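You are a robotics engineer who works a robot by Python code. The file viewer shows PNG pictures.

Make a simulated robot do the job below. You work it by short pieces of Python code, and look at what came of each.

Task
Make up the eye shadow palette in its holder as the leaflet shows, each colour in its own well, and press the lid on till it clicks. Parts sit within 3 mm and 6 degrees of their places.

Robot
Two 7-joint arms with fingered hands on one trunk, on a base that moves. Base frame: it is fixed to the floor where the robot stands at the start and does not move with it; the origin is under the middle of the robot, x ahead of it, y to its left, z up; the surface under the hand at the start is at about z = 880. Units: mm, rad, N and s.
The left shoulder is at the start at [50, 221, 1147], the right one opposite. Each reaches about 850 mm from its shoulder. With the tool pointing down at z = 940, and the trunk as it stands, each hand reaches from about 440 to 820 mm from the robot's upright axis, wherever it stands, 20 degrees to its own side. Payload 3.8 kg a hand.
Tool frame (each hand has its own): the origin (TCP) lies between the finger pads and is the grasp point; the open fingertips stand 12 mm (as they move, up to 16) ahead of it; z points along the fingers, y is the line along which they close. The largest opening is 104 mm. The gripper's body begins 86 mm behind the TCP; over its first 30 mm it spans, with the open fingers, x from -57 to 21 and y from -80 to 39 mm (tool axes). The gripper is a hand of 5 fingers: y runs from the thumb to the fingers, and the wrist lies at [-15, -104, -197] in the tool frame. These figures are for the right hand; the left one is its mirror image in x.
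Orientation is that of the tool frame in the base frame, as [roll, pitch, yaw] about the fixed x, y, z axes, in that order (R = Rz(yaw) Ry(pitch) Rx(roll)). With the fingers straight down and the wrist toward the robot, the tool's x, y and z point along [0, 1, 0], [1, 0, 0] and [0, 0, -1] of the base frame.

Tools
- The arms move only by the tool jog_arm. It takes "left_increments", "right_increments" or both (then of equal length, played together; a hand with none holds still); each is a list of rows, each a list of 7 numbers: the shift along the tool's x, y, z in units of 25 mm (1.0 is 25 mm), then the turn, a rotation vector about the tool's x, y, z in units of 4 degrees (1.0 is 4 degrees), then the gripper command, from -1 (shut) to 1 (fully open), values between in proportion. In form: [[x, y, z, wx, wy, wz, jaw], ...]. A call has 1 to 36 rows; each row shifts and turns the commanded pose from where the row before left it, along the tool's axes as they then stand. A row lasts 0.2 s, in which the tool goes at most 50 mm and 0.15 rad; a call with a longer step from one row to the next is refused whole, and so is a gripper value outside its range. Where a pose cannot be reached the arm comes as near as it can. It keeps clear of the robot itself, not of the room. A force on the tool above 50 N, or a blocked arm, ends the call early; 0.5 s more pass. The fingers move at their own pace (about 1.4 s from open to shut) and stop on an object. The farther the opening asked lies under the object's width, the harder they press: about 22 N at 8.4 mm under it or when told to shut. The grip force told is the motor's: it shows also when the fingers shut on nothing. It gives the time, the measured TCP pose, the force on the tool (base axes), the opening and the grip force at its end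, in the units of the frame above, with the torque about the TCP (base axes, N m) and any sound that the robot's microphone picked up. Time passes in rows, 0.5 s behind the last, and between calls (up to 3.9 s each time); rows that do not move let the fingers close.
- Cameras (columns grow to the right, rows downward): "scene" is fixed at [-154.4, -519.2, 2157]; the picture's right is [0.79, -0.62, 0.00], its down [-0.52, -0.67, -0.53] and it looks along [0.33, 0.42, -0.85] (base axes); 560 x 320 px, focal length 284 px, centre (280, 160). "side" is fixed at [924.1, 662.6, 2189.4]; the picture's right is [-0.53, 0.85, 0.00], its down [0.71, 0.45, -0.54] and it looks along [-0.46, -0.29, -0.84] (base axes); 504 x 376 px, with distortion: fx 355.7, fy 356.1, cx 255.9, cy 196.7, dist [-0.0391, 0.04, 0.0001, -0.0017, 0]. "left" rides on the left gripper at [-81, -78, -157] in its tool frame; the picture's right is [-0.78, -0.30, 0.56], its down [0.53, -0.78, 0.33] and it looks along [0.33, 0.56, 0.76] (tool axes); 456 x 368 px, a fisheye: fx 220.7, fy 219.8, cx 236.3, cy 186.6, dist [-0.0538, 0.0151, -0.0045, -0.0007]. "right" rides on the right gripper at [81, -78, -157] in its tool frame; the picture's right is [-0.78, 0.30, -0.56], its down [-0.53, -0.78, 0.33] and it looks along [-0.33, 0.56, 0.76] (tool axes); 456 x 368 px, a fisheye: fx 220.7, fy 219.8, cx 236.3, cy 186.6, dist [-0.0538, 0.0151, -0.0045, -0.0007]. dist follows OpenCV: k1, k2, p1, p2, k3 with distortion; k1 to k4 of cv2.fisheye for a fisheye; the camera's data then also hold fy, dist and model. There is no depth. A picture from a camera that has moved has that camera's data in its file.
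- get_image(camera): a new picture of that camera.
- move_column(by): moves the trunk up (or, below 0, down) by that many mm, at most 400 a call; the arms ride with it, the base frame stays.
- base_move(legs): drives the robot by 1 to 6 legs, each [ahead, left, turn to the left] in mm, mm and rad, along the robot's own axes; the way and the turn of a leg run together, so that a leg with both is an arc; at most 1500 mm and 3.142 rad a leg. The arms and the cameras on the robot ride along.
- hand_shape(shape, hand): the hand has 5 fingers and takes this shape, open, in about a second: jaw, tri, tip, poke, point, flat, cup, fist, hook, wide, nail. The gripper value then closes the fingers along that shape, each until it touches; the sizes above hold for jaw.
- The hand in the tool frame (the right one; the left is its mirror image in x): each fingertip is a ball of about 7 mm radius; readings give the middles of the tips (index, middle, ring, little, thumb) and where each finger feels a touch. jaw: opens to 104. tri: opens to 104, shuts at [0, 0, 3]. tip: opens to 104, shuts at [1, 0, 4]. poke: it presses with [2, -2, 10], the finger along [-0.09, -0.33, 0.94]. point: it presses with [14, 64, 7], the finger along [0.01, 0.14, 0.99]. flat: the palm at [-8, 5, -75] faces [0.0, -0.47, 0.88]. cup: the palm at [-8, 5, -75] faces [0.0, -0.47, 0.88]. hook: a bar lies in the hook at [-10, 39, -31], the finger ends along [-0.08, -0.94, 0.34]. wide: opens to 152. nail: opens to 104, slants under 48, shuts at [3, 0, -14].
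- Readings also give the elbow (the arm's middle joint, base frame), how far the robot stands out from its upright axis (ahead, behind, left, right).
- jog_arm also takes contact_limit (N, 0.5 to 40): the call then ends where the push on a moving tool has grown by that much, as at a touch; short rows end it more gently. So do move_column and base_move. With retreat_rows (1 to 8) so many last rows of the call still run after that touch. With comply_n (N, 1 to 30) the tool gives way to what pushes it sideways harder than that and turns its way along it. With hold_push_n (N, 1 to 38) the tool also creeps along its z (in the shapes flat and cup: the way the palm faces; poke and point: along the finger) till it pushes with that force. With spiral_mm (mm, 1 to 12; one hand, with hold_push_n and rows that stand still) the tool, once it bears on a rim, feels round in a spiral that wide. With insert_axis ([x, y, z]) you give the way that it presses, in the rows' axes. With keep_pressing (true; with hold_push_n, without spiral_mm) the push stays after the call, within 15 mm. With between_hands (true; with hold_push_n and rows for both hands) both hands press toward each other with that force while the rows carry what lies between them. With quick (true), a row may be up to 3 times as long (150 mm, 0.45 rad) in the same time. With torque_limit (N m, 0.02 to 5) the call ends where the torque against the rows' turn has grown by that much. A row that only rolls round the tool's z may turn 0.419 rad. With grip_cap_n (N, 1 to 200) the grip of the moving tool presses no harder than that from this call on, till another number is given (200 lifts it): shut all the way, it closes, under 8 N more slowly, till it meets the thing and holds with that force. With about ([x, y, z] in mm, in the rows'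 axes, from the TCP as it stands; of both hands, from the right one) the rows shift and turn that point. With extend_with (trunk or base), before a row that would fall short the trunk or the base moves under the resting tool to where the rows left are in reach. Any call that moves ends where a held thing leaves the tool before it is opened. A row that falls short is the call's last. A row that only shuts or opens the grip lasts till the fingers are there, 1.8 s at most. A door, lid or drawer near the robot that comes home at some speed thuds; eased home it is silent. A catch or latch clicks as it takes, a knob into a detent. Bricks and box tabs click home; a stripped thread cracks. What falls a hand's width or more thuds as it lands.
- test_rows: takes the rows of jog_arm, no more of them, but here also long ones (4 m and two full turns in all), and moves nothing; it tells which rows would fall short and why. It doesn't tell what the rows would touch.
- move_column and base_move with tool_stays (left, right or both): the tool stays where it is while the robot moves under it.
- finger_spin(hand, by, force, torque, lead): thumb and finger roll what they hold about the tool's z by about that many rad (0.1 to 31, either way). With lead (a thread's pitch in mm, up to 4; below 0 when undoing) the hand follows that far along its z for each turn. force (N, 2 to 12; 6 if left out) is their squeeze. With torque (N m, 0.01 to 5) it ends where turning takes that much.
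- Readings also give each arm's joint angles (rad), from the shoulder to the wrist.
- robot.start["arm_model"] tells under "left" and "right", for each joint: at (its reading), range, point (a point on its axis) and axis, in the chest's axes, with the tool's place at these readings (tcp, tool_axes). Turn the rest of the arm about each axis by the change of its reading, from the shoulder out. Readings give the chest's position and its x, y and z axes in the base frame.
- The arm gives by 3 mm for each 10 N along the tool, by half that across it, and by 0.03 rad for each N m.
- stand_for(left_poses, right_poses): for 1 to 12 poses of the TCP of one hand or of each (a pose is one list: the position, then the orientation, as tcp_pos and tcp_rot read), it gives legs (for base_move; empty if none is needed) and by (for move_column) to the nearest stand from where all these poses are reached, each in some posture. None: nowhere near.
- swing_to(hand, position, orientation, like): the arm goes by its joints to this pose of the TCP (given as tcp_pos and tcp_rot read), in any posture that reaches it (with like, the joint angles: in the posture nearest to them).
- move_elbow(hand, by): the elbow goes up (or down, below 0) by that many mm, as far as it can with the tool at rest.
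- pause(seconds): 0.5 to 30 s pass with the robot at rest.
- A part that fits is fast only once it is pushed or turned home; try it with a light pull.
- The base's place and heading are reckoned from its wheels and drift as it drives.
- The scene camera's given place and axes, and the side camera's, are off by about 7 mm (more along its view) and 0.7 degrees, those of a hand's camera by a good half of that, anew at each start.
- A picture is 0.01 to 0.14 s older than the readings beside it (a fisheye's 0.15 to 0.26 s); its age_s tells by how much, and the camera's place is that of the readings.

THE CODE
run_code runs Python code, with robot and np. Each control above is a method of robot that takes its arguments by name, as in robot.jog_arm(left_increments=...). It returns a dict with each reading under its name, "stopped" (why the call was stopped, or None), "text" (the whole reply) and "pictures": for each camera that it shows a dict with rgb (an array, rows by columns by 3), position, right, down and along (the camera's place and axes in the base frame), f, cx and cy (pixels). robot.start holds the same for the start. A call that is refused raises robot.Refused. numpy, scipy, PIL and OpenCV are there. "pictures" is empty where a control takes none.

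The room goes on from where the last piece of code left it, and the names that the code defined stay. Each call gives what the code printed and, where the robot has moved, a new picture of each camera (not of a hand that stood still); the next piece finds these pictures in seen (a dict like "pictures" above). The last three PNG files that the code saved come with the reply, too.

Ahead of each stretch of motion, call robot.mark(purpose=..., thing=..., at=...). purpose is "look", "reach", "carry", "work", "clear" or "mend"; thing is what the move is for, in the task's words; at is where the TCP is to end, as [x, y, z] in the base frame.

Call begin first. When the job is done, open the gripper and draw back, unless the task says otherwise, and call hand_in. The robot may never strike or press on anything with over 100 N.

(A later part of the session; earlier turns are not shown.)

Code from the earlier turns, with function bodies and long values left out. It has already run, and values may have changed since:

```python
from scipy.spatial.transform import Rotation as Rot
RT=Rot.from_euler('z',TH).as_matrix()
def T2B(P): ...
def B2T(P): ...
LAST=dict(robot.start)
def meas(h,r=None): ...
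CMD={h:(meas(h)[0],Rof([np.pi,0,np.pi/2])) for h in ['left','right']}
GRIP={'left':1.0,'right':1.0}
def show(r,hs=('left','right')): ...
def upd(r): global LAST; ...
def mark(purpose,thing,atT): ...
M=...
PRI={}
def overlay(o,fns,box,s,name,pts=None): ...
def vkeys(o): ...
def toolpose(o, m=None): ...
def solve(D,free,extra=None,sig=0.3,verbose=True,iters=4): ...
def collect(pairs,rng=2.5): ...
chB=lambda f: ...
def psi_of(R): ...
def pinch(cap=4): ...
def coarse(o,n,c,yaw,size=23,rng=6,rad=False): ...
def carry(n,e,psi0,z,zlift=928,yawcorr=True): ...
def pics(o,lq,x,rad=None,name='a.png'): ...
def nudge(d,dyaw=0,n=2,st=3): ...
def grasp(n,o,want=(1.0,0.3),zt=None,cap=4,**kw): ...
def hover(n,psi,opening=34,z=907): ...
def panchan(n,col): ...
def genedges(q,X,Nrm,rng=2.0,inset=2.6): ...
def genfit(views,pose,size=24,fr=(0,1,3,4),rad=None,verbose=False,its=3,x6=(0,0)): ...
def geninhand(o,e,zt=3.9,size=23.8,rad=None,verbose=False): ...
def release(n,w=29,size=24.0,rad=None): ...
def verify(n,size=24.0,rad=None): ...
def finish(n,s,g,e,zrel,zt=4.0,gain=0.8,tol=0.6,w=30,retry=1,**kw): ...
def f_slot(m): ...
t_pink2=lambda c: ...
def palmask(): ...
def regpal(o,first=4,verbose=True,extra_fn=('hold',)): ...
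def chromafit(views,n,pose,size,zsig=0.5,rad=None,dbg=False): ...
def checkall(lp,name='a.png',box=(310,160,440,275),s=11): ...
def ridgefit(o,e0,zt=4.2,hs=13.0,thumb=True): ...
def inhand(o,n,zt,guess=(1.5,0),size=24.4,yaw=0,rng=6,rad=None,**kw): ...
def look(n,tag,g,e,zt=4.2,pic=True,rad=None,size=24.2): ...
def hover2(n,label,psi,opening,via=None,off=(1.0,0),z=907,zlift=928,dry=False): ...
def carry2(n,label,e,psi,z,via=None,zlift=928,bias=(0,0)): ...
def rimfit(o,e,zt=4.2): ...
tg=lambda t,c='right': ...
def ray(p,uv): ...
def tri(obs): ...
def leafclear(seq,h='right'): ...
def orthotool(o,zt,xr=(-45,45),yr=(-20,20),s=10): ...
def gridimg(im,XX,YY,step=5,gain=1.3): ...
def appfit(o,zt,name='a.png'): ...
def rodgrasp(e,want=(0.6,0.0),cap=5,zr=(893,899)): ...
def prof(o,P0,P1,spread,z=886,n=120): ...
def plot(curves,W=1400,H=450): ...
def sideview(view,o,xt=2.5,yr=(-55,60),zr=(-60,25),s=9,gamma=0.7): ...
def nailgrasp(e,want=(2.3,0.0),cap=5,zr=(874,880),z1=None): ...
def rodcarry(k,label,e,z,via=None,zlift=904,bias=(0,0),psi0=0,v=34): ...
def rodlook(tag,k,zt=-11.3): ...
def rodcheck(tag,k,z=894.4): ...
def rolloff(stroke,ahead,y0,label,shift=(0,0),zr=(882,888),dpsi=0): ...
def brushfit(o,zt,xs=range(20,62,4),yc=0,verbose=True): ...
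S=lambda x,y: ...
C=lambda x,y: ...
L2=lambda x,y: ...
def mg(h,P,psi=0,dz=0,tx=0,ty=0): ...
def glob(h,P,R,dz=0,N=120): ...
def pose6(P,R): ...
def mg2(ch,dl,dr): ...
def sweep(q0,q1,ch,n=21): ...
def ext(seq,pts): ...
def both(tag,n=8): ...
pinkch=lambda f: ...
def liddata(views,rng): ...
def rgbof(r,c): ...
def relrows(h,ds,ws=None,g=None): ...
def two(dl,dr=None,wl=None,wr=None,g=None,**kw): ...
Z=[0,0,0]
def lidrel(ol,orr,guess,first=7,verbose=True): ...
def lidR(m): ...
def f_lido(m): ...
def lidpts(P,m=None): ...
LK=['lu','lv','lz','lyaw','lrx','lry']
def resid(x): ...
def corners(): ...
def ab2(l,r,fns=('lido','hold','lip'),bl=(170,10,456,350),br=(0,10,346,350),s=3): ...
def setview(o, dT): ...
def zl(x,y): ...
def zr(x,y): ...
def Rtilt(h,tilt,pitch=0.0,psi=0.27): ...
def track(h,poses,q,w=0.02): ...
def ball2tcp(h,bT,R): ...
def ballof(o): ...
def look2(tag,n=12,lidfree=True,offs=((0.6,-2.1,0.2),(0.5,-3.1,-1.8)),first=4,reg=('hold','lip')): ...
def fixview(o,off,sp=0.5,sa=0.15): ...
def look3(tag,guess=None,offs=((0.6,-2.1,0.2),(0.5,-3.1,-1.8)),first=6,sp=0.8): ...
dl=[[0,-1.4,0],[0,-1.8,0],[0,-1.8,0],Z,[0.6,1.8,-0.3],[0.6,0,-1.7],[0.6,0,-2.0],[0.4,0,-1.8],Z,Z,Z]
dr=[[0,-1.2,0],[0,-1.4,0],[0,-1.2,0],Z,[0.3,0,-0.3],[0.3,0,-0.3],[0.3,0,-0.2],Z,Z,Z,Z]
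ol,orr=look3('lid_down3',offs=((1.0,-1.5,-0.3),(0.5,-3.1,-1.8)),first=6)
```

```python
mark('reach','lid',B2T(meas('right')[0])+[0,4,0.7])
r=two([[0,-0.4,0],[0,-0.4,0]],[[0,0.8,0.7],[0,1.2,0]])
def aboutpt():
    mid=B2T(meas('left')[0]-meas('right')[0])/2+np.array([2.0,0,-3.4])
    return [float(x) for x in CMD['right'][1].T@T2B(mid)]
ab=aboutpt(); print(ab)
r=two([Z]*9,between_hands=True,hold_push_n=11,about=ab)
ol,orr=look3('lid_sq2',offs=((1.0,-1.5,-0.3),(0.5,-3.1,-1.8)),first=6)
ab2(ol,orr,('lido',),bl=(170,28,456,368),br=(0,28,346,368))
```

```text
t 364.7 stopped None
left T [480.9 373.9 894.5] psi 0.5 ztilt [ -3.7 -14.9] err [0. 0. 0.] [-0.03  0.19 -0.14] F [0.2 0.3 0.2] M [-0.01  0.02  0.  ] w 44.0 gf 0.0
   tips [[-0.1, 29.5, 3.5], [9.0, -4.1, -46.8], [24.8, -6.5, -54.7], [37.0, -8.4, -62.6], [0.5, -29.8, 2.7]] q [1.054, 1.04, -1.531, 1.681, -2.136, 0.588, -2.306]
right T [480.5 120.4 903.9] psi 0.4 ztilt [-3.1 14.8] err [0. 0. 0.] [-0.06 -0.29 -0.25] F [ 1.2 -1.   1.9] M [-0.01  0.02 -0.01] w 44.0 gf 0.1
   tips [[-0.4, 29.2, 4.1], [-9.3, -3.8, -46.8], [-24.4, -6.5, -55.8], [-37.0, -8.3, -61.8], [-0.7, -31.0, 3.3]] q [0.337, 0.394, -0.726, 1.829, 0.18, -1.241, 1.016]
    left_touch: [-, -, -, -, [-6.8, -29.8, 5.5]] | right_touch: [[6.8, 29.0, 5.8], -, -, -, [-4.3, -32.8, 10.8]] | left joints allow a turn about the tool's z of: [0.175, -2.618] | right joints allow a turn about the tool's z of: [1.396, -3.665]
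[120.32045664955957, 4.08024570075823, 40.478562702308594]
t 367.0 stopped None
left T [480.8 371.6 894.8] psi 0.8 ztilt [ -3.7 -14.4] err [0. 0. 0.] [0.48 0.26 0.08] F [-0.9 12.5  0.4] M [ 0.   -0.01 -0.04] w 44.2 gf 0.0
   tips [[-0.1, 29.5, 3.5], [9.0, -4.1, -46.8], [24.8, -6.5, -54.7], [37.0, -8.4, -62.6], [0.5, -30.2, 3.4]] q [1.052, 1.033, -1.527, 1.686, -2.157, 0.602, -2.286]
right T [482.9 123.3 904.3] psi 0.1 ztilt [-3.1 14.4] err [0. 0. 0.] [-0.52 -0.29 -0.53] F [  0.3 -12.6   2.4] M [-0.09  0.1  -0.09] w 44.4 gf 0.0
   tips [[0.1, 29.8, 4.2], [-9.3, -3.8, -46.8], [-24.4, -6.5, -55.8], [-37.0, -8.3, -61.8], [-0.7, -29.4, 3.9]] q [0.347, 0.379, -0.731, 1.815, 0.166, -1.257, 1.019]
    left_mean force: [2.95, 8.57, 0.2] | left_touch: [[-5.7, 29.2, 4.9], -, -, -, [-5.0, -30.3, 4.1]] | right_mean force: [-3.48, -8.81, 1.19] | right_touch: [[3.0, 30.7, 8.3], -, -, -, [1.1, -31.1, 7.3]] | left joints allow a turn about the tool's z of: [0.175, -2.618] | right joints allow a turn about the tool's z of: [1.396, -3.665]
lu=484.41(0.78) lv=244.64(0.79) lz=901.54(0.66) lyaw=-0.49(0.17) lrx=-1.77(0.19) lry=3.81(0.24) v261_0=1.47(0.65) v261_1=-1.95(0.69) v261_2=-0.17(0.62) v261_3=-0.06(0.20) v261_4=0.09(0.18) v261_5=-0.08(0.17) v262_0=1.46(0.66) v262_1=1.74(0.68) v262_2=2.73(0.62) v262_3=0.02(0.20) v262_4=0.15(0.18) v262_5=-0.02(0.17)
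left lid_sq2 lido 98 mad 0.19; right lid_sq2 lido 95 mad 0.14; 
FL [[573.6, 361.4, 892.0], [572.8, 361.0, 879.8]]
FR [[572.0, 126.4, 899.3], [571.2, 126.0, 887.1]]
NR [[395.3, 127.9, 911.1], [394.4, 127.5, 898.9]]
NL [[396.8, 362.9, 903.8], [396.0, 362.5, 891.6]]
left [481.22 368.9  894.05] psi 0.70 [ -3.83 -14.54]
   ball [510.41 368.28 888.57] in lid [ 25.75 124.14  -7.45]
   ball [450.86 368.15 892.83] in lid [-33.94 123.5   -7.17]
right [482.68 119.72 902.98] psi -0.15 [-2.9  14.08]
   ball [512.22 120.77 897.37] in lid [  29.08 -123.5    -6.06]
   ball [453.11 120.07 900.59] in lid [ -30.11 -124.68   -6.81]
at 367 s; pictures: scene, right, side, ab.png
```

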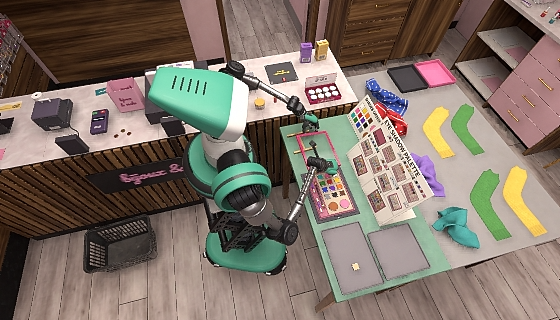

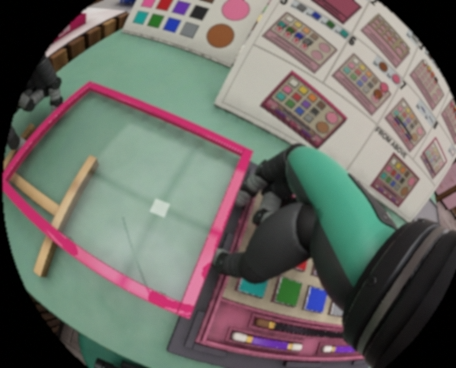

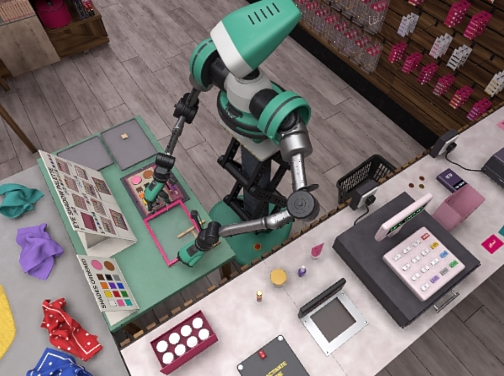

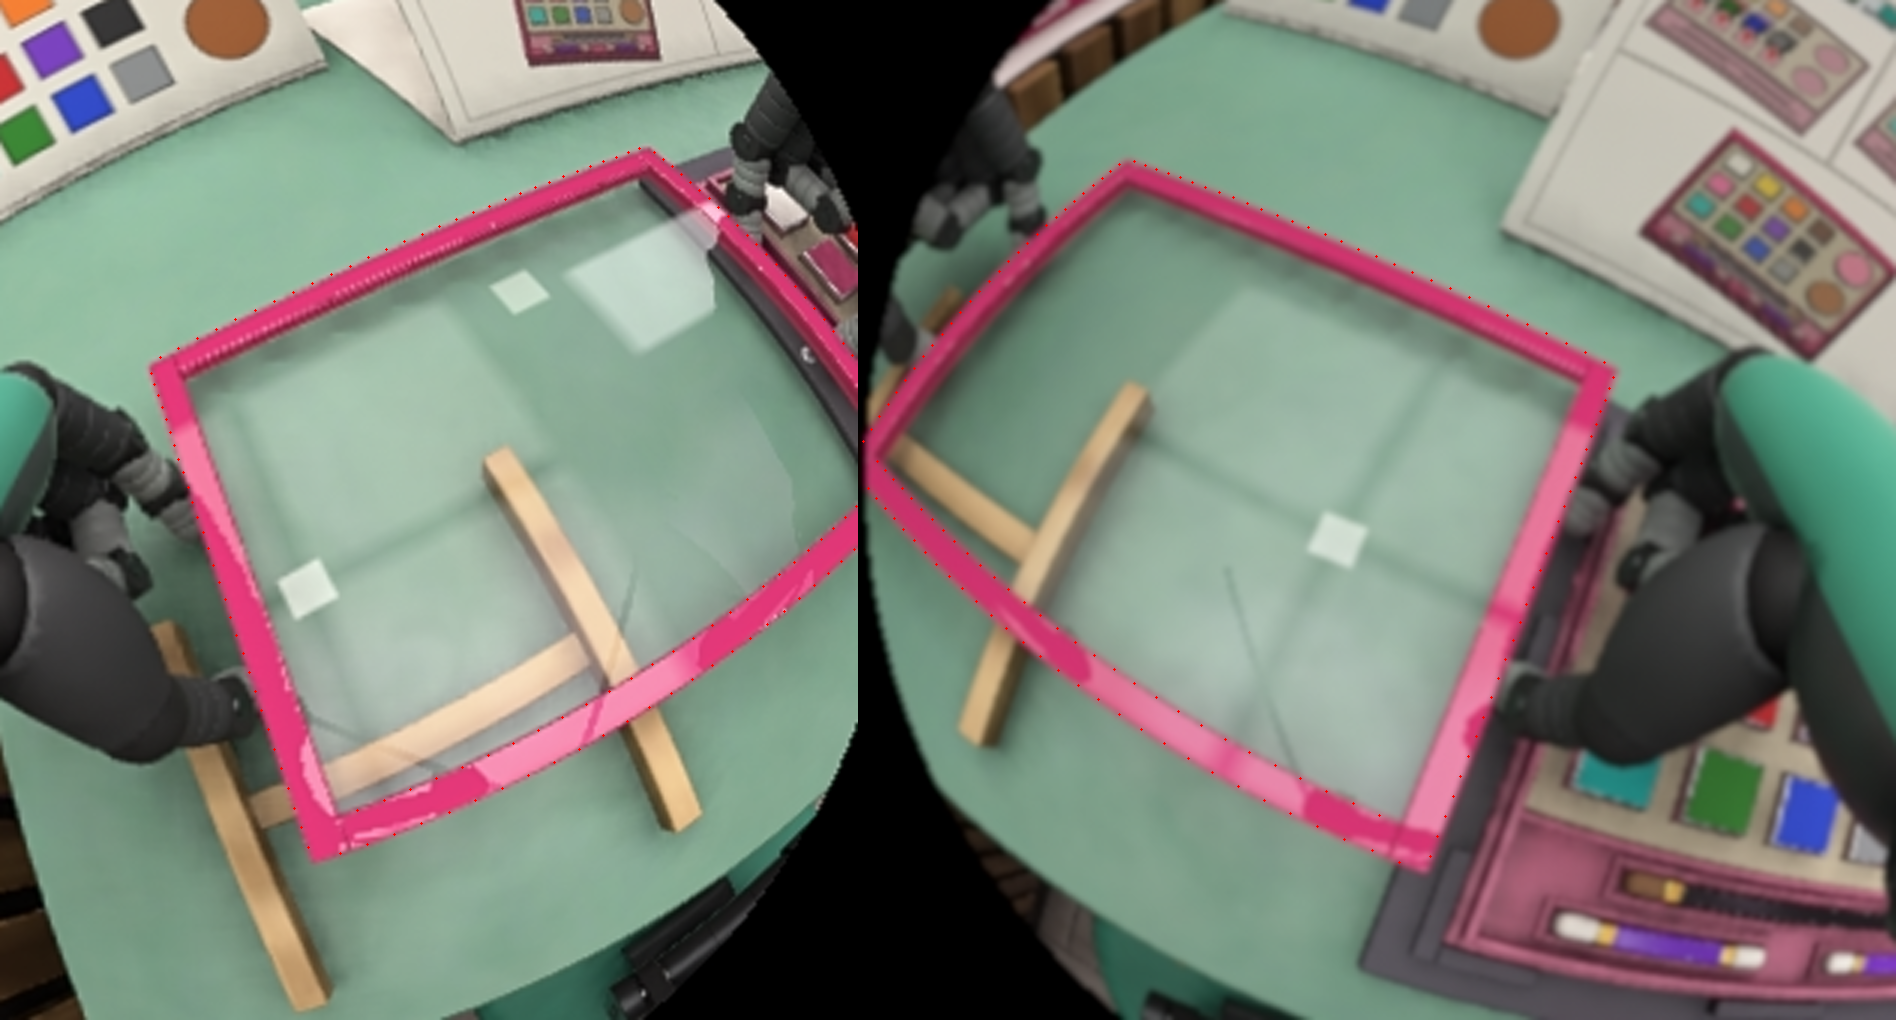

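```python
def rigid_rows(h,ds,ws):
    R=CMD[h][1].copy(); out=[]
    for d,w in zip(ds,ws):
        wB=T2B(np.array(w,float)); out.append([float(x) for x in np.r_[R.T@T2B(np.array(d,float))/25,R.T@wB/4,GRIP[h]]])
        R=Rot.from_rotvec(np.radians(wB)).as_matrix()@R
    return out,R
def carry(ds,ws=None,push=12,test=False,**kw):
    ws=ws if ws is not None else [Z]*len(ds)
    rl,Rl=rigid_rows('left',ds,ws); rr,Rr=rigid_rows('right',ds,ws); ab=aboutpt()
    if test: return robot.test_rows(left_increments=rl,right_increments=rr,about=ab)['text']
    r=upd(robot.jog_arm(left_increments=rl,right_increments=rr,between_hands=True,hold_push_n=push,about=ab,**kw))
    for h,R in (('left',Rl),('right',Rr)): CMD[h]=(meas(h)[0],R if not r.get('stopped') else CMD[h][1])
    show(r); return r
wtot=np.degrees(Rot.from_matrix(lidR(M).T).as_rotvec()); print(wtot)
dz=np.array([1.5,2.5,3.5,4,4,3,2,0,0,0]); fw=np.array([0,0.05,0.18,0.24,0.24,0.18,0.11,0,0,0])
dsL=[[0,0,z] for z in dz]; wsL=[wtot*f for f in fw]
t=carry(dsL,wsL,test=True); print(t)
import re,ast
for l in t.split('\n'):
    if 'fingertips' in l:
        P=np.array(ast.literal_eval(l.split('): ')[1])); h=l.split()[0]; p,R=meas(h)
        print(h,[B2T(P[k]).round(1).tolist() for k in (0,4)],'now',[B2T(p+R@np.array(LAST[h+'_fingertips'][k])).round(1).tolist() for k in (0,4)])
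```

```text
[ 1.75 -3.82  0.43]
every row is in reach
left fingertips at the last pose, as now bent (base frame): [[613.0, 127.0, 915.0], [590.0, 159.0, 963.0], [594.0, 176.0, 967.0], [598.0, 189.0, 971.0], [559.0, 151.0, 916.0]]
right fingertips at the last pose, as now bent (base frame): [[520.0, -88.0, 918.0], [480.0, -96.0, 964.0], [470.0, -112.0, 968.0], [464.0, -123.0, 970.0], [465.0, -66.0, 918.0]]
left [[509.0, 364.5, 915.0], [449.9, 364.5, 916.0]] now [[510.0, 371.1, 889.4], [450.4, 370.9, 893.5]]
right [[511.1, 130.2, 918.0], [451.9, 128.1, 918.0]] now [[512.4, 124.5, 898.6], [453.3, 123.6, 902.0]]
at 367 s; pictures: scene, side
```

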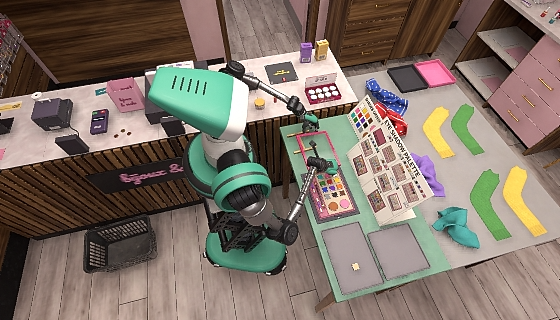

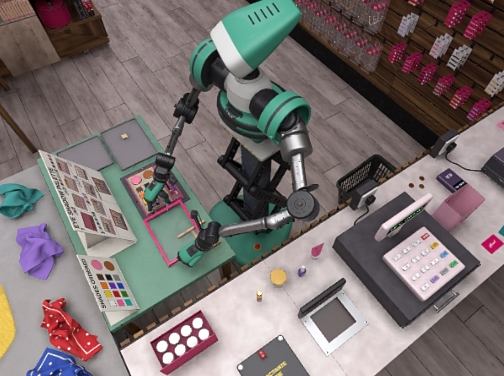

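```python
t=carry([Z],test=True); vv={}
for l in t.split('\n'):
    if 'fingertips' in l:
        P=np.array(ast.literal_eval(l.split('): ')[1])); h=l.split()[0]; vv[h]=B2T(P[0])[1]; print(h,[B2T(P[k]).round(1).tolist() for k in (0,4)])
assert abs(vv['left']-364.5)<2 and abs(vv['right']-130)<2
mark('carry','lid',B2T(meas('right')[0])+[0,0,17])
r=carry(dsL,wsL,push=12)
ol,orr=look3('lid_up2',(484.4,244.6,922,0,0,0),offs=((1.0,-1.5,-0.3),(0.5,-3.1,-1.8)),first=6)
ab2(ol,orr,('lido','hold','lip'),bl=(170,28,456,368),br=(0,28,346,368))
```

```text
left [[509.0, 364.5, 890.0], [449.9, 364.5, 894.0]]
right [[511.1, 130.2, 899.0], [450.5, 128.6, 903.0]]
t 369.5 stopped None
left T [478.3 369.9 916.5] psi 0.9 ztilt [  0.1 -12.6] err [0. 0. 0.] [ 0.54  0.17 -0.22] F [-2.  11.8 -0.8] M [ 0.06 -0.01 -0.22] w 42.6 gf 0.0
   tips [[-0.1, 29.5, 3.5], [9.0, -4.1, -46.8], [24.8, -6.5, -54.7], [37.0, -8.4, -62.6], [-0.5, -30.6, 4.6]] q [1.044, 1.087, -1.496, 1.792, -2.306, 0.625, -2.173]
right T [483.8 124.4 920.3] psi 0.4 ztilt [ 0.2 15.9] err [0. 0. 0.] [-0.64  0.1  -0.68] F [  1.5 -11.1  -1.6] M [-0.06 -0.03 -0.2 ] w 43.7 gf 1.0
   tips [[-1.9, 31.6, 4.6], [-8.8, -4.3, -48.9], [-25.2, -7.4, -56.7], [-36.5, -8.3, -63.5], [-2.9, -27.5, 2.4]] q [0.321, 0.401, -0.721, 1.878, 0.134, -1.225, 1.033]
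    left_mean force: [3.02, 11.08, -0.84] | left_touch: [[-4.7, 28.8, 4.8], -, -, -, [-4.8, -30.3, 5.8]] | right_mean force: [-3.12, -11.09, -0.72] | right_touch: [[2.3, 31.6, 7.5], -, -, -, [3.4, -29.1, 4.0]] | left joints allow a turn about the tool's z of: [0.175, -3.665] | right joints allow a turn about the tool's z of: [1.396, -3.84]
lu=485.75(0.77) lv=243.54(0.79) lz=920.19(0.67) lyaw=0.58(0.17) lrx=0.22(0.19) lry=0.42(0.23) v263_0=1.21(0.64) v263_1=-1.73(0.68) v263_2=-0.03(0.62) v263_3=-0.07(0.20) v263_4=0.06(0.18) v263_5=0.00(0.17) v264_0=1.85(0.65) v264_1=1.94(0.67) v264_2=2.57(0.62) v264_3=0.03(0.19) v264_4=0.16(0.18) v264_5=-0.08(0.17)
left lid_up2 lido 105 mad 0.19; right lid_up2 lido 106 mad 0.20; 
FL [[573.2, 362.0, 920.0], [573.1, 362.0, 907.8]]
FR [[575.5, 126.9, 919.1], [575.4, 126.9, 906.9]]
NR [[398.4, 125.1, 920.4], [398.3, 125.1, 908.2]]
NL [[396.0, 360.2, 921.3], [395.9, 360.2, 909.1]]
left [481.05 368.77 916.74] psi 1.01 [  0.07 -12.64]
   ball [510.55 368.42 913.27] in lid [ 26.11 124.6   -7.22]
   ball [450.47 366.73 912.45] in lid [-33.98 123.51  -8.48]
right [484.18 120.72 918.2 ] psi 0.30 [ 0.3  15.73]
   ball [515.81 120.32 913.47] in lid [  28.86 -123.55   -6.04]
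   ball [456.71 118.44 914.9 ] in lid [ -30.27 -124.82   -5.03]
at 370 s; pictures: scene, right, left, side, ab.png
```

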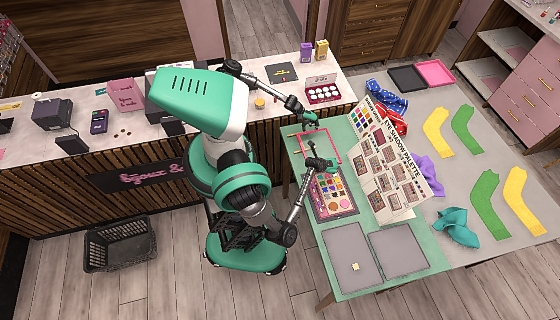

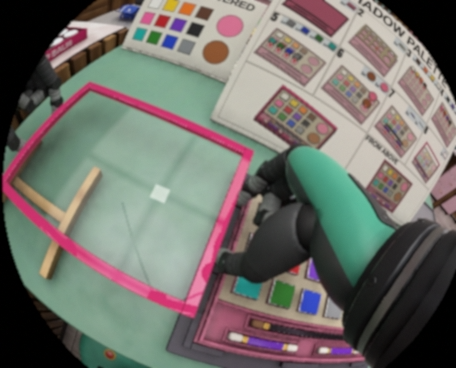

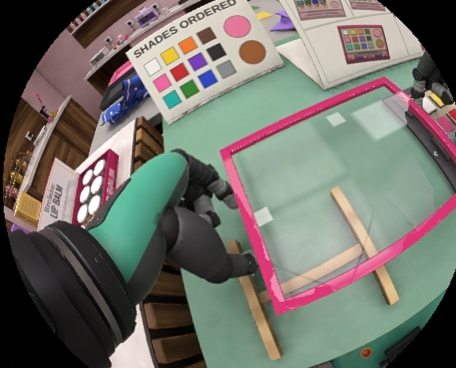

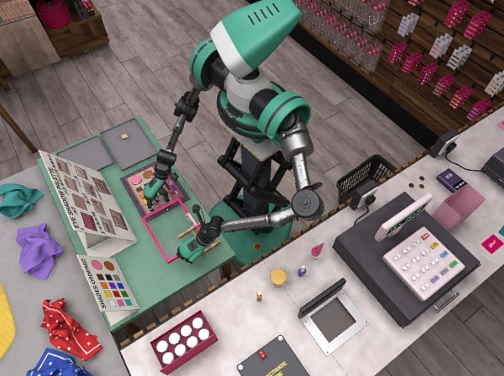

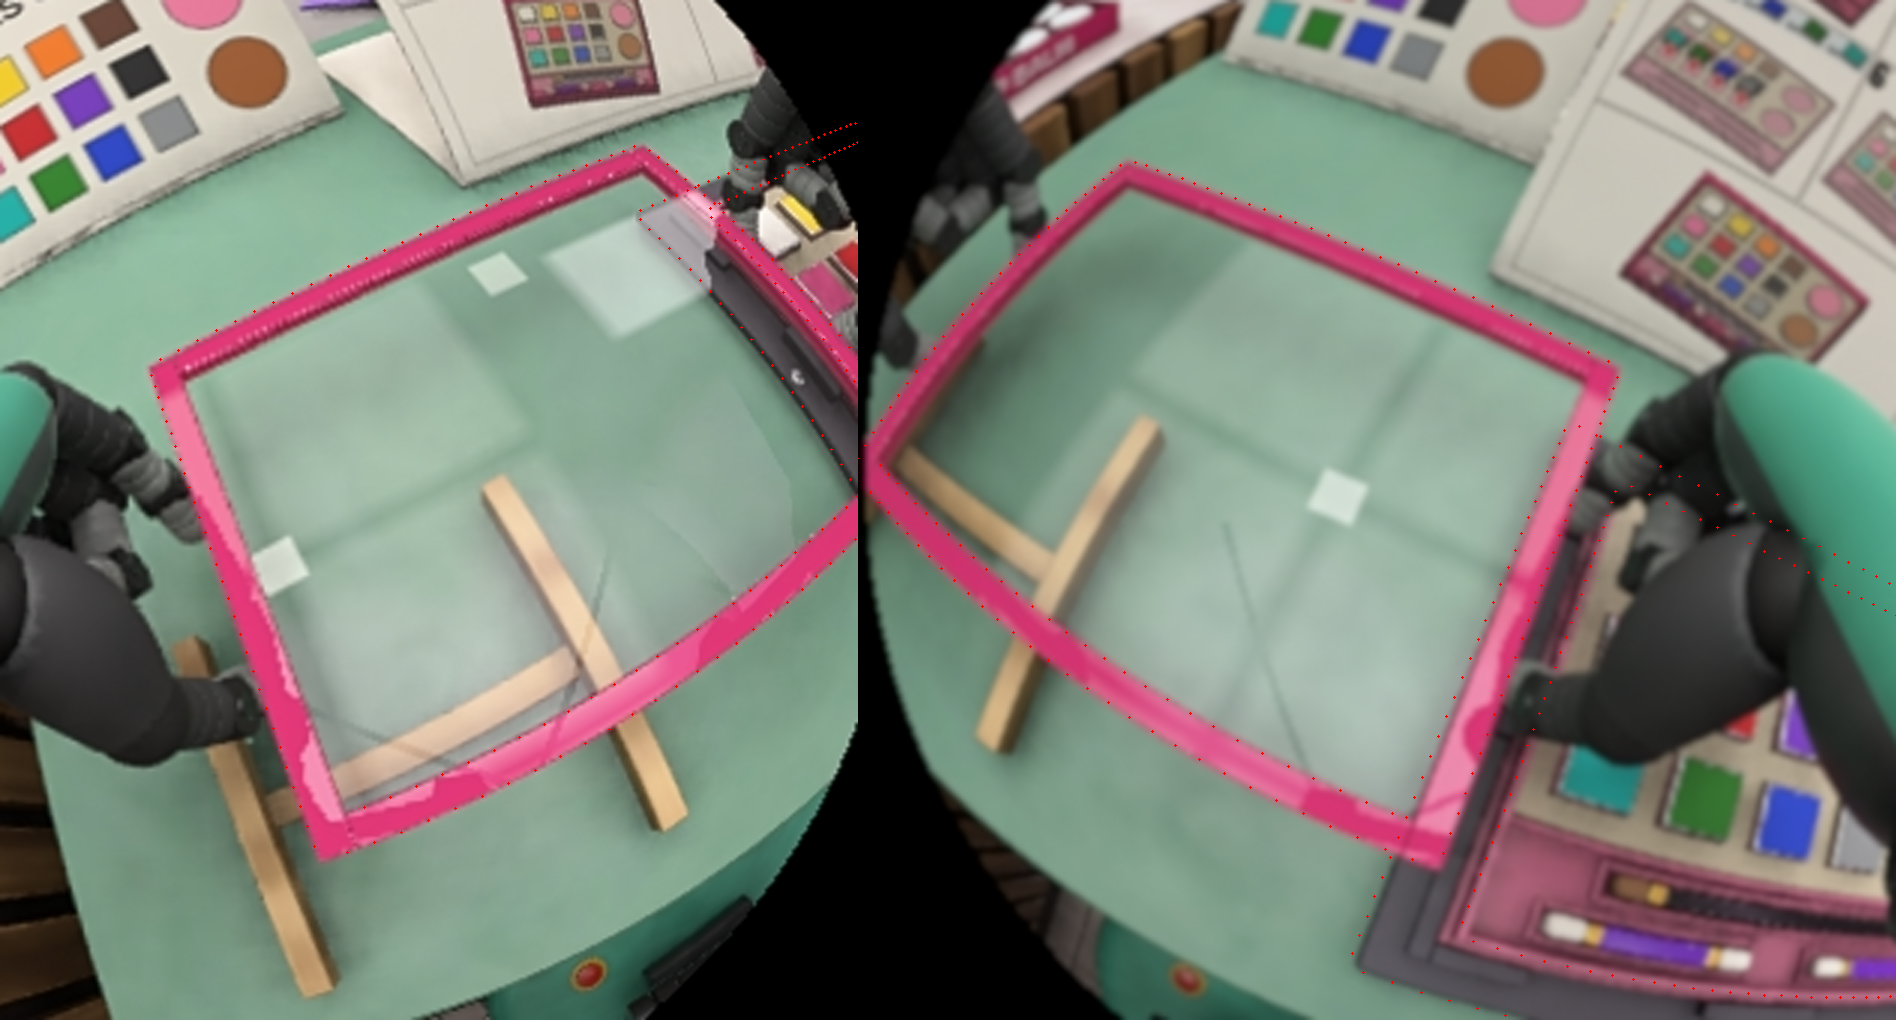

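```python
def prof(n,vmax,a=2.0):
    sp=np.minimum(np.minimum((np.arange(n)+1)*a,(n-np.arange(n))*a),vmax); return sp/sp.sum()
f=prof(17,8.5,2.5); up=np.zeros(17); up[:4]=[1.2,1.2,0.8,0.3]
ds=[[-14*x,-120*x,u] for x,u in zip(f,up)]+[Z,Z]
print(carry(ds,test=True).split('\n')[0])
mark('carry','lid',(461,-125,919))
r=carry(ds,push=12)
def relpose(l,r_):
    for o in (l,r_):
        p,R=toolpose(o); print(o['cam'],'TCP in lid',(B2T(p)-lidpts([[0,0,0]])[0])@lidR(M))
relpose(ol,orr)
ol,orr=look3('lid_mid',(471.7,123.5,923.5,0.5,0.2,0.4),offs=((1.0,-1.5,-0.3),(0.5,-3.1,-1.8)),first=6)
relpose(ol,orr)
ab2(ol,orr,('lido','hold','lip'),bl=(170,28,456,368),br=(0,28,346,368))
```

```text
every row is in reach
t 373.5 stopped None
left T [466.6 249.8 921.2] psi 1.0 ztilt [  0.1 -12.7] err [0. 0. 0.] [ 0.43  0.17 -0.1 ] F [-2.1 10.8 -1.3] M [ 0.04 -0.02 -0.2 ] w 44.4 gf 0.1
   tips [[-0.1, 29.5, 3.5], [9.0, -4.1, -46.8], [24.8, -6.5, -54.7], [37.0, -8.4, -62.6], [1.0, -29.8, 3.8]] q [0.984, 0.864, -1.459, 1.899, -2.585, 0.88, -1.869]
right T [469.3   4.3 922.3] psi 0.5 ztilt [ 0.3 16.1] err [0. 0. 0.] [-0.41 -0.   -0.6 ] F [  2.1 -11.2  -1.2] M [-0.07  0.03 -0.19] w 43.8 gf 0.6
   tips [[-1.9, 31.6, 4.6], [-8.8, -3.4, -47.7], [-25.2, -7.4, -56.7], [-36.5, -8.3, -63.5], [-2.9, -27.5, 2.4]] q [0.106, 0.738, -0.497, 2.072, 0.361, -1.086, 0.963]
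    left_mean force: [3.11, 11.5, -1.13] | left_touch: [[-5.5, 28.7, 4.8], -, -, -, [-4.0, -30.3, 4.8]] | right_mean force: [-3.05, -11.27, -0.68] | right_touch: [[2.3, 32.3, 6.8], -, -, -, [3.3, -28.1, 3.4]] | left joints allow a turn about the tool's z of: [0.524, -5.934] | right joints allow a turn about the tool's z of: [1.222, -3.84]
left TCP in lid [ -3.41 125.26  -3.97]
right TCP in lid [  -2.81 -122.81   -1.54]
lu=471.73(0.78) lv=123.32(0.79) lz=923.11(0.67) lyaw=0.26(0.18) lrx=0.02(0.19) lry=0.68(0.23) v265_0=2.00(0.66) v265_1=-2.00(0.69) v265_2=-0.34(0.62) v265_3=-0.07(0.20) v265_4=0.12(0.19) v265_5=-0.03(0.17) v266_0=1.10(0.67) v266_1=1.49(0.67) v266_2=2.64(0.62) v266_3=0.04(0.19) v266_4=0.16(0.18) v266_5=-0.01(0.17)
left lid_mid lido 86 mad 0.20; right lid_mid lido 83 mad 0.19; 
FL [[559.8, 241.3, 922.1], [559.6, 241.3, 909.9]]
FR [[560.9, 6.2, 922.0], [560.7, 6.2, 909.8]]
NR [[383.7, 5.3, 924.1], [383.5, 5.4, 911.9]]
NL [[382.6, 240.5, 924.2], [382.5, 240.5, 912.0]]
left [467.32 248.07 919.24] psi 1.12 [ -0.03 -12.78]
   ball [496.82 247.76 915.7 ] in lid [ 25.74 124.32  -7.15]
   ball [437.51 247.61 915.46] in lid [-33.56 124.44  -8.1 ]
right [469.2    0.35 921.12] psi 0.43 [ 0.36 15.8 ]
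   ball [500.84   0.02 916.45] in lid [  28.62 -123.44   -6.27]
   ball [441.74  -1.98 917.77] in lid [ -30.51 -125.17   -5.64]
left TCP in lid [ -3.79 124.76  -3.97]
right TCP in lid [  -3.08 -122.96   -1.97]
at 374 s; pictures: scene, right, left, side, ab.png
```

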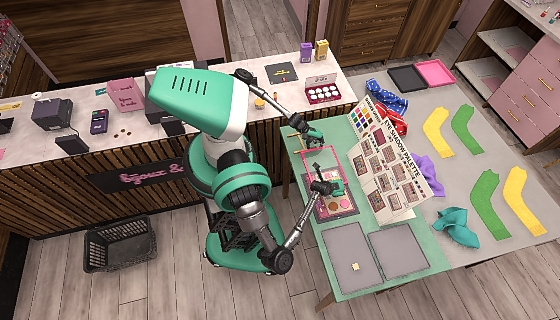

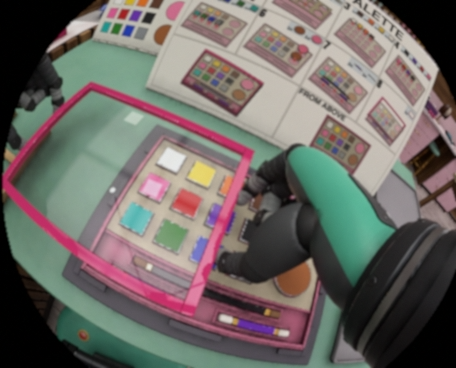

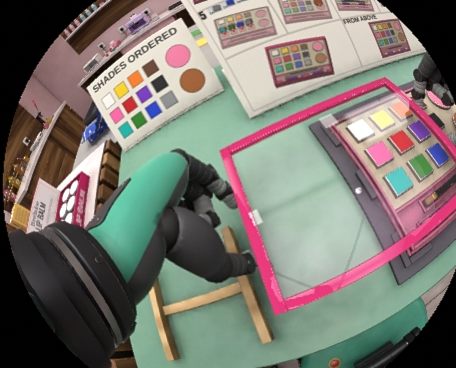

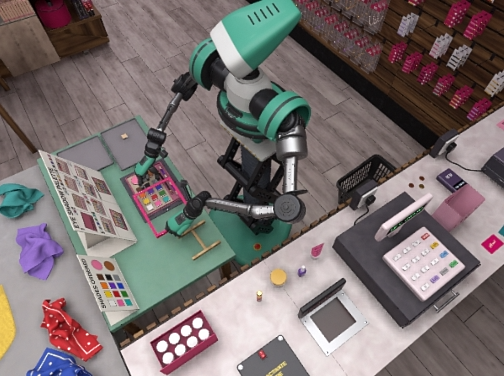

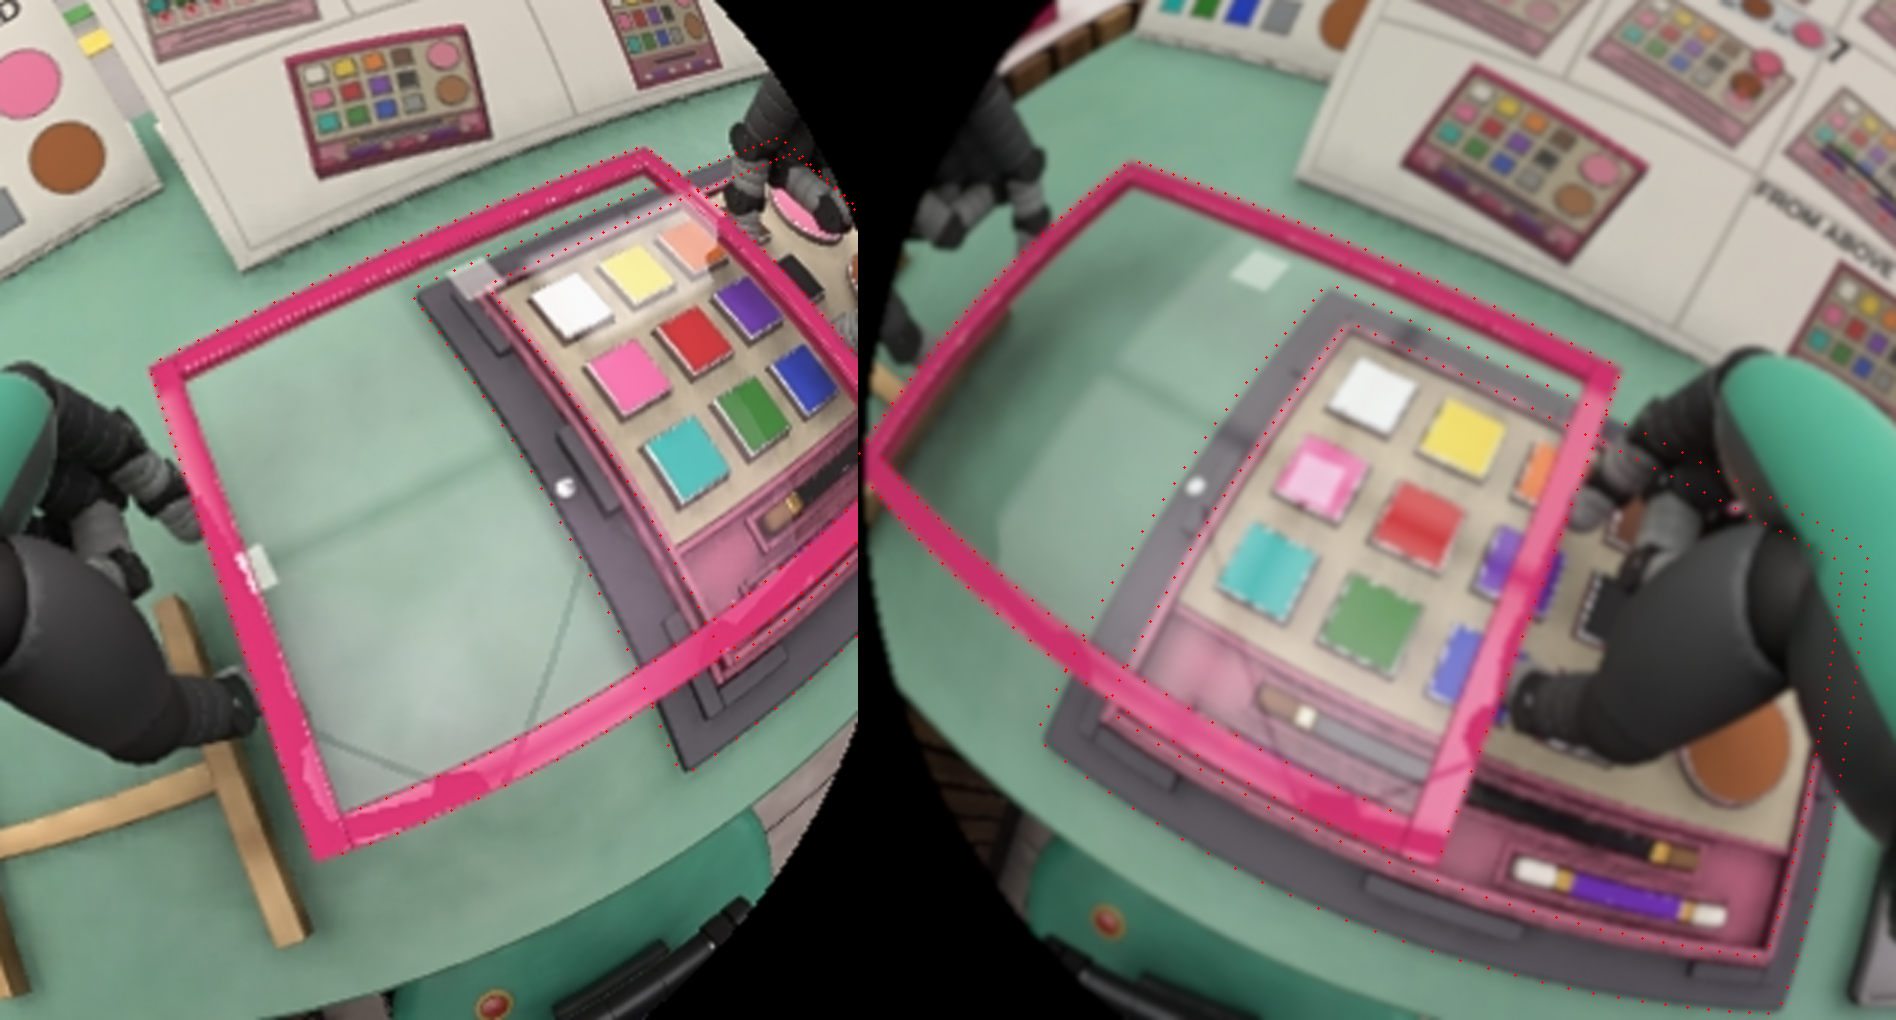

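```python
def loosen(o,sp=3.0,sa=0.4):
    for i,k in enumerate(vkeys(o)): PRI[k]=(M[k],sp if i<3 else sa)
def fitall(l,r_,rngs=(3,2.5,2,1.5),fns=('hold',),verbose=True):
    for it,rng in enumerate(rngs):
        D=liddata([l,r_],2)+collect([(o,fn) for o in (l,r_) for fn in fns],rng); solve(D,LK+vkeys(l)+vkeys(r_),verbose=verbose and it==len(rngs)-1,sig=0.3,iters=3)
    for o in (l,r_):
        p,R=toolpose(o); print(o['cam'],B2T(p),'minus reading',B2T(p-o['tcp'][0]),'psi %.2f'%psi_of(R),np.degrees((RT.T@R)[:2,2]))
    return D
loosen(ol); loosen(orr); D=fitall(ol,orr)
ab2(ol,orr,('lido','hold','lip'),bl=(170,28,456,368),br=(0,28,346,368))
```

```text
lu=472.18(0.20) lv=124.50(0.33) lz=924.64(0.32) lyaw=0.19(0.11) lrx=0.29(0.15) lry=0.65(0.19) v265_0=0.71(0.63) v265_1=-3.48(0.97) v265_2=-1.72(0.47) v265_3=-0.21(0.20) v265_4=-0.07(0.15) v265_5=0.16(0.07) v266_0=0.23(0.68) v266_1=0.31(0.41) v266_2=1.41(0.18) v266_3=0.03(0.09) v266_4=0.17(0.14) v266_5=0.25(0.06)
left lid_mid lido 85 mad 0.21; right lid_mid lido 83 mad 0.24; left lid_mid hold 28 mad 0.10; right lid_mid hold 82 mad 0.09; 
left [467.87 249.19 921.63] minus reading [ 1.24 -0.57  0.43] psi 1.09 [ -0.11 -12.49]
right [469.08   1.87 922.36] minus reading [-0.21 -2.43  0.06] psi 0.20 [ 0.44 15.93]
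at 374 s; pictures: ab.png
```

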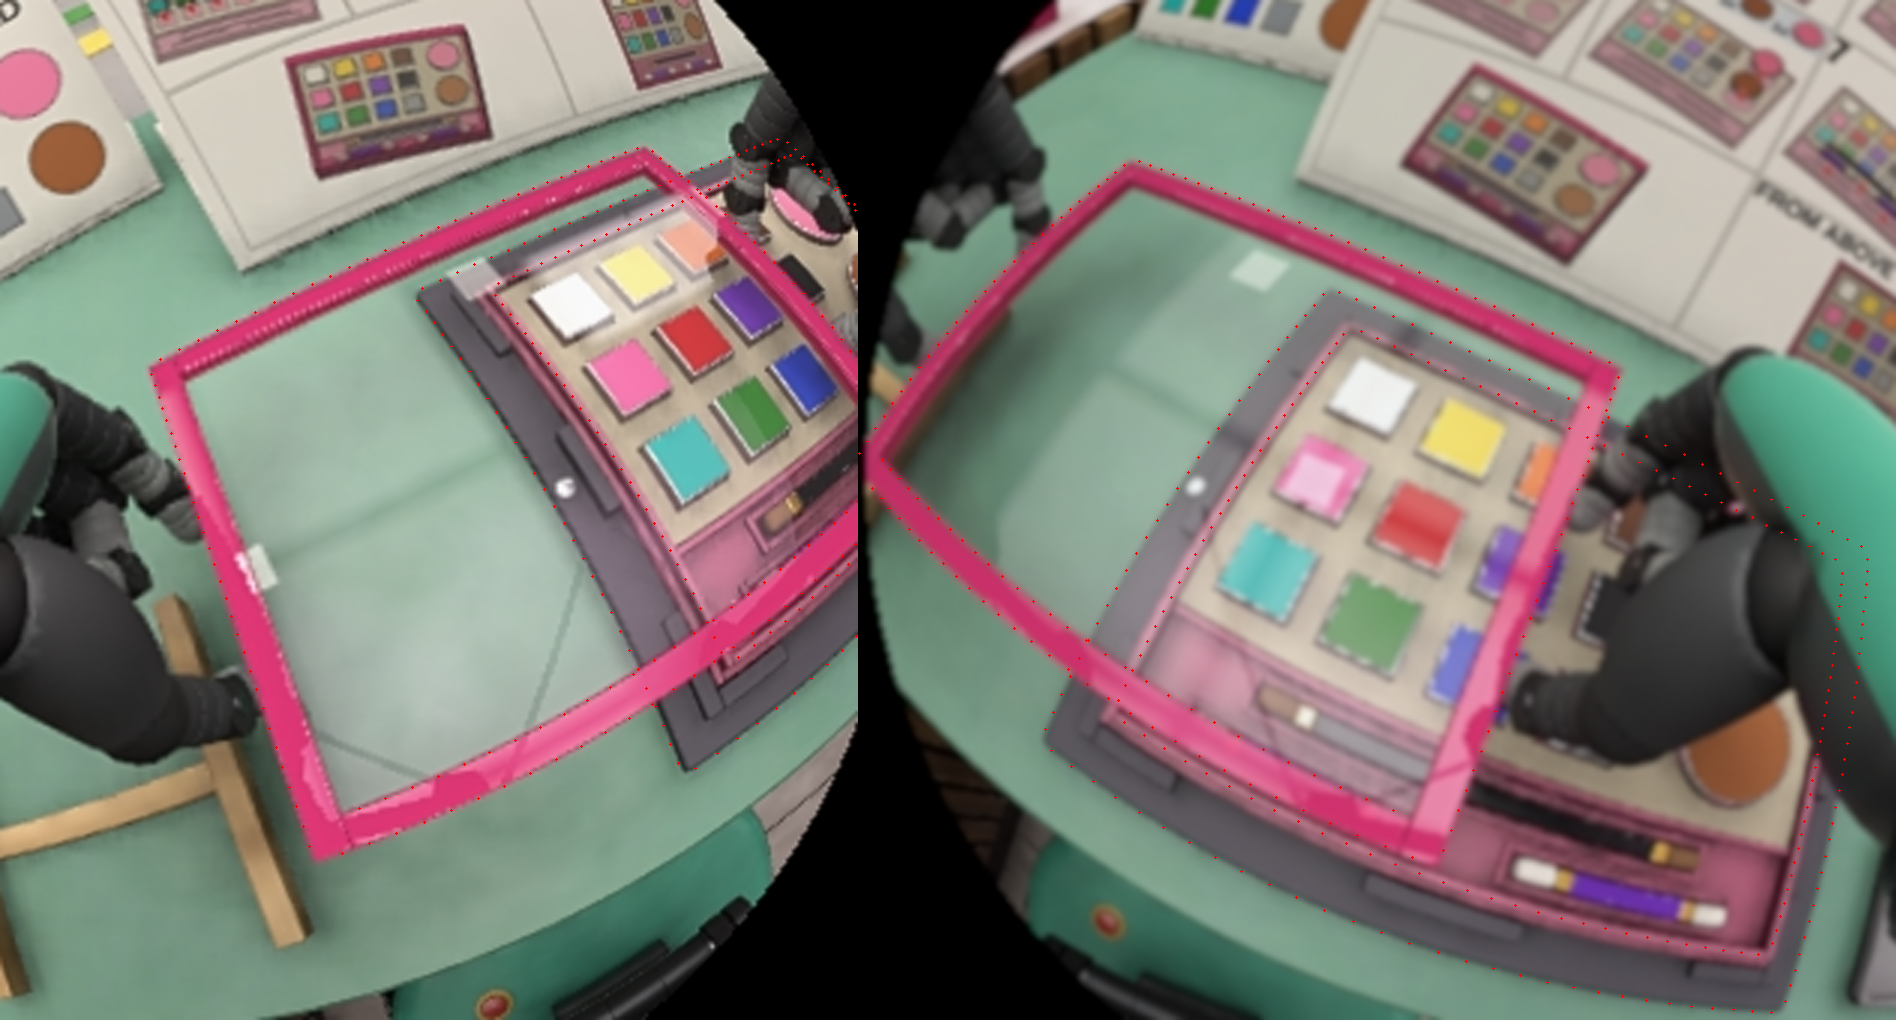

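```python
f=np.r_[prof(19,8.5,2.2),0,0]; dn=np.zeros(21); dn[-5:]=[1.2,2.4,3,2.6,1.4]
wt=np.array([-0.29,-0.65,-0.19])
ds=[[-9.2*x,-129.6*x,-u] for x,u in zip(f,dn)]+[Z]*3; ws=[wt*x for x in f]+[Z]*3
print(np.cumsum(np.array(ds),0)[-9:].round(1)); print(carry(ds,ws,test=True).split('\n')[0])
mark('carry','lid',B2T(meas('right')[0])+np.sum(ds,0))
r=carry(ds,ws,push=12)
ol,orr=look3('lid_over2',(463,-5.1,914,0,0,0),offs=((1.2,-0.6,0.4),(-0.2,-2.4,0)),first=5)
relpose(ol,orr)
loosen(ol); loosen(orr); D=fitall(ol,orr)
ab2(ol,orr,('lido','hold'),bl=(170,28,456,368),br=(0,28,346,368))
```

```text
[[  -8.3 -117.1   -0. ]
 [  -8.8 -123.4   -1.2]
 [  -9.1 -127.5   -3.6]
 [  -9.2 -129.6   -6.6]
 [  -9.2 -129.6   -9.2]
 [  -9.2 -129.6  -10.6]
 [  -9.2 -129.6  -10.6]
 [  -9.2 -129.6  -10.6]
 [  -9.2 -129.6  -10.6]]
every row is in reach
t 379.0 stopped None
left T [459.4 119.9 909.9] psi 1.2 ztilt [  1.  -12.7] err [0. 0. 0.] [0.79 0.03 0.27] F [-1.2 12.4 -0.7] M [ 0.05 -0.03 -0.11] w 45.1 gf 0.1
   tips [[-0.1, 29.5, 3.5], [9.0, -4.1, -46.8], [24.8, -6.5, -54.7], [37.0, -8.4, -62.6], [0.5, -30.5, 1.2]] q [0.948, 0.506, -1.492, 1.798, -2.773, 1.091, -1.689]
right T [ 460.1 -126.   912.8] psi 0.2 ztilt [ 1.  15.8] err [0. 0. 0.] [-0.45 -0.02 -0.72] F [  1.4 -12.7  -1. ] M [-0.07 -0.01 -0.22] w 43.9 gf 0.1
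   tips [[-1.9, 31.6, 4.6], [-8.8, -3.4, -47.7], [-25.2, -7.4, -56.7], [-36.5, -8.3, -63.5], [-2.9, -27.5, 2.4]] q [-0.237, 1.105, -0.195, 2.061, 0.648, -0.744, 0.888]
    left_mean force: [3.72, 11.61, -0.96] | left_touch: [[-5.6, 29.5, 4.0], -, -, -, [-3.4, -30.4, 3.2]] | right_mean force: [-3.67, -11.92, -0.78] | right_touch: [[2.7, 32.8, 8.1], -, -, -, [3.2, -27.7, 4.6]] | left joints allow a turn about the tool's z of: [0.873, -5.411] | right joints allow a turn about the tool's z of: [2.269, -0.349]
lu=461.96(0.85) lv=-5.14(0.90) lz=914.30(0.68) lyaw=0.19(0.30) lrx=-0.03(0.28) lry=-0.68(0.25) v267_0=0.17(0.73) v267_1=-1.15(0.73) v267_2=-0.65(0.67) v267_3=-0.16(0.21) v267_4=0.26(0.19) v267_5=0.15(0.17) v268_0=1.97(0.73) v268_1=0.84(0.73) v268_2=1.01(0.67) v268_3=0.21(0.21) v268_4=0.19(0.19) v268_5=0.00(0.17)
left lid_over2 lido 51 mad 0.10; right lid_over2 lido 53 mad 0.07; 
FL [[550.2, 112.7, 915.3], [550.3, 112.7, 903.1]]
FR [[550.9, -122.4, 915.4], [551.1, -122.4, 903.2]]
NR [[373.8, -123.0, 913.3], [373.9, -123.0, 901.1]]
NL [[373.0, 112.1, 913.2], [373.1, 112.1, 901.0]]
left [459.81 119.5  909.7 ] psi 1.10 [  0.53 -12.63]
   ball [489.34 119.2  906.46] in lid [ 27.68 124.25  -8.11]
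   ball [429.32 119.14 908.26] in lid [-32.31 124.39  -5.6 ]
right [ 459.77 -127.8   912.78] psi 0.31 [ 1.13 15.71]
   ball [ 491.47 -128.19  908.54] in lid [  29.04 -123.14   -6.17]
   ball [ 432.36 -130.08  909.07] in lid [ -30.07 -124.84   -4.94]
left TCP in lid [ -1.8  124.65  -4.52]
right TCP in lid [  -2.61 -122.65   -1.55]
lu=461.90(0.31) lv=-5.06(0.59) lz=913.89(0.54) lyaw=0.07(0.22) lrx=0.09(0.25) lry=-0.71(0.25) v267_0=0.01(0.58) v267_1=-1.29(1.03) v267_2=-1.27(0.37) v267_3=-0.27(0.21) v267_4=0.16(0.14) v267_5=0.31(0.10) v268_0=1.57(0.56) v268_1=1.77(1.14) v268_2=0.71(0.39) v268_3=0.24(0.23) v268_4=0.29(0.14) v268_5=0.21(0.10)
left lid_over2 lido 51 mad 0.11; right lid_over2 lido 53 mad 0.05; left lid_over2 hold 37 mad 0.07; right lid_over2 hold 44 mad 0.10; 
left [459.38 120.03 910.36] minus reading [-0.04  0.12  0.46] psi 1.05 [  0.43 -12.43]
right [ 458.9  -127.94  912.53] minus reading [-1.19 -1.94 -0.27] psi 0.11 [ 1.27 15.75]
at 379 s; pictures: scene, right, left, side, ab.png
```

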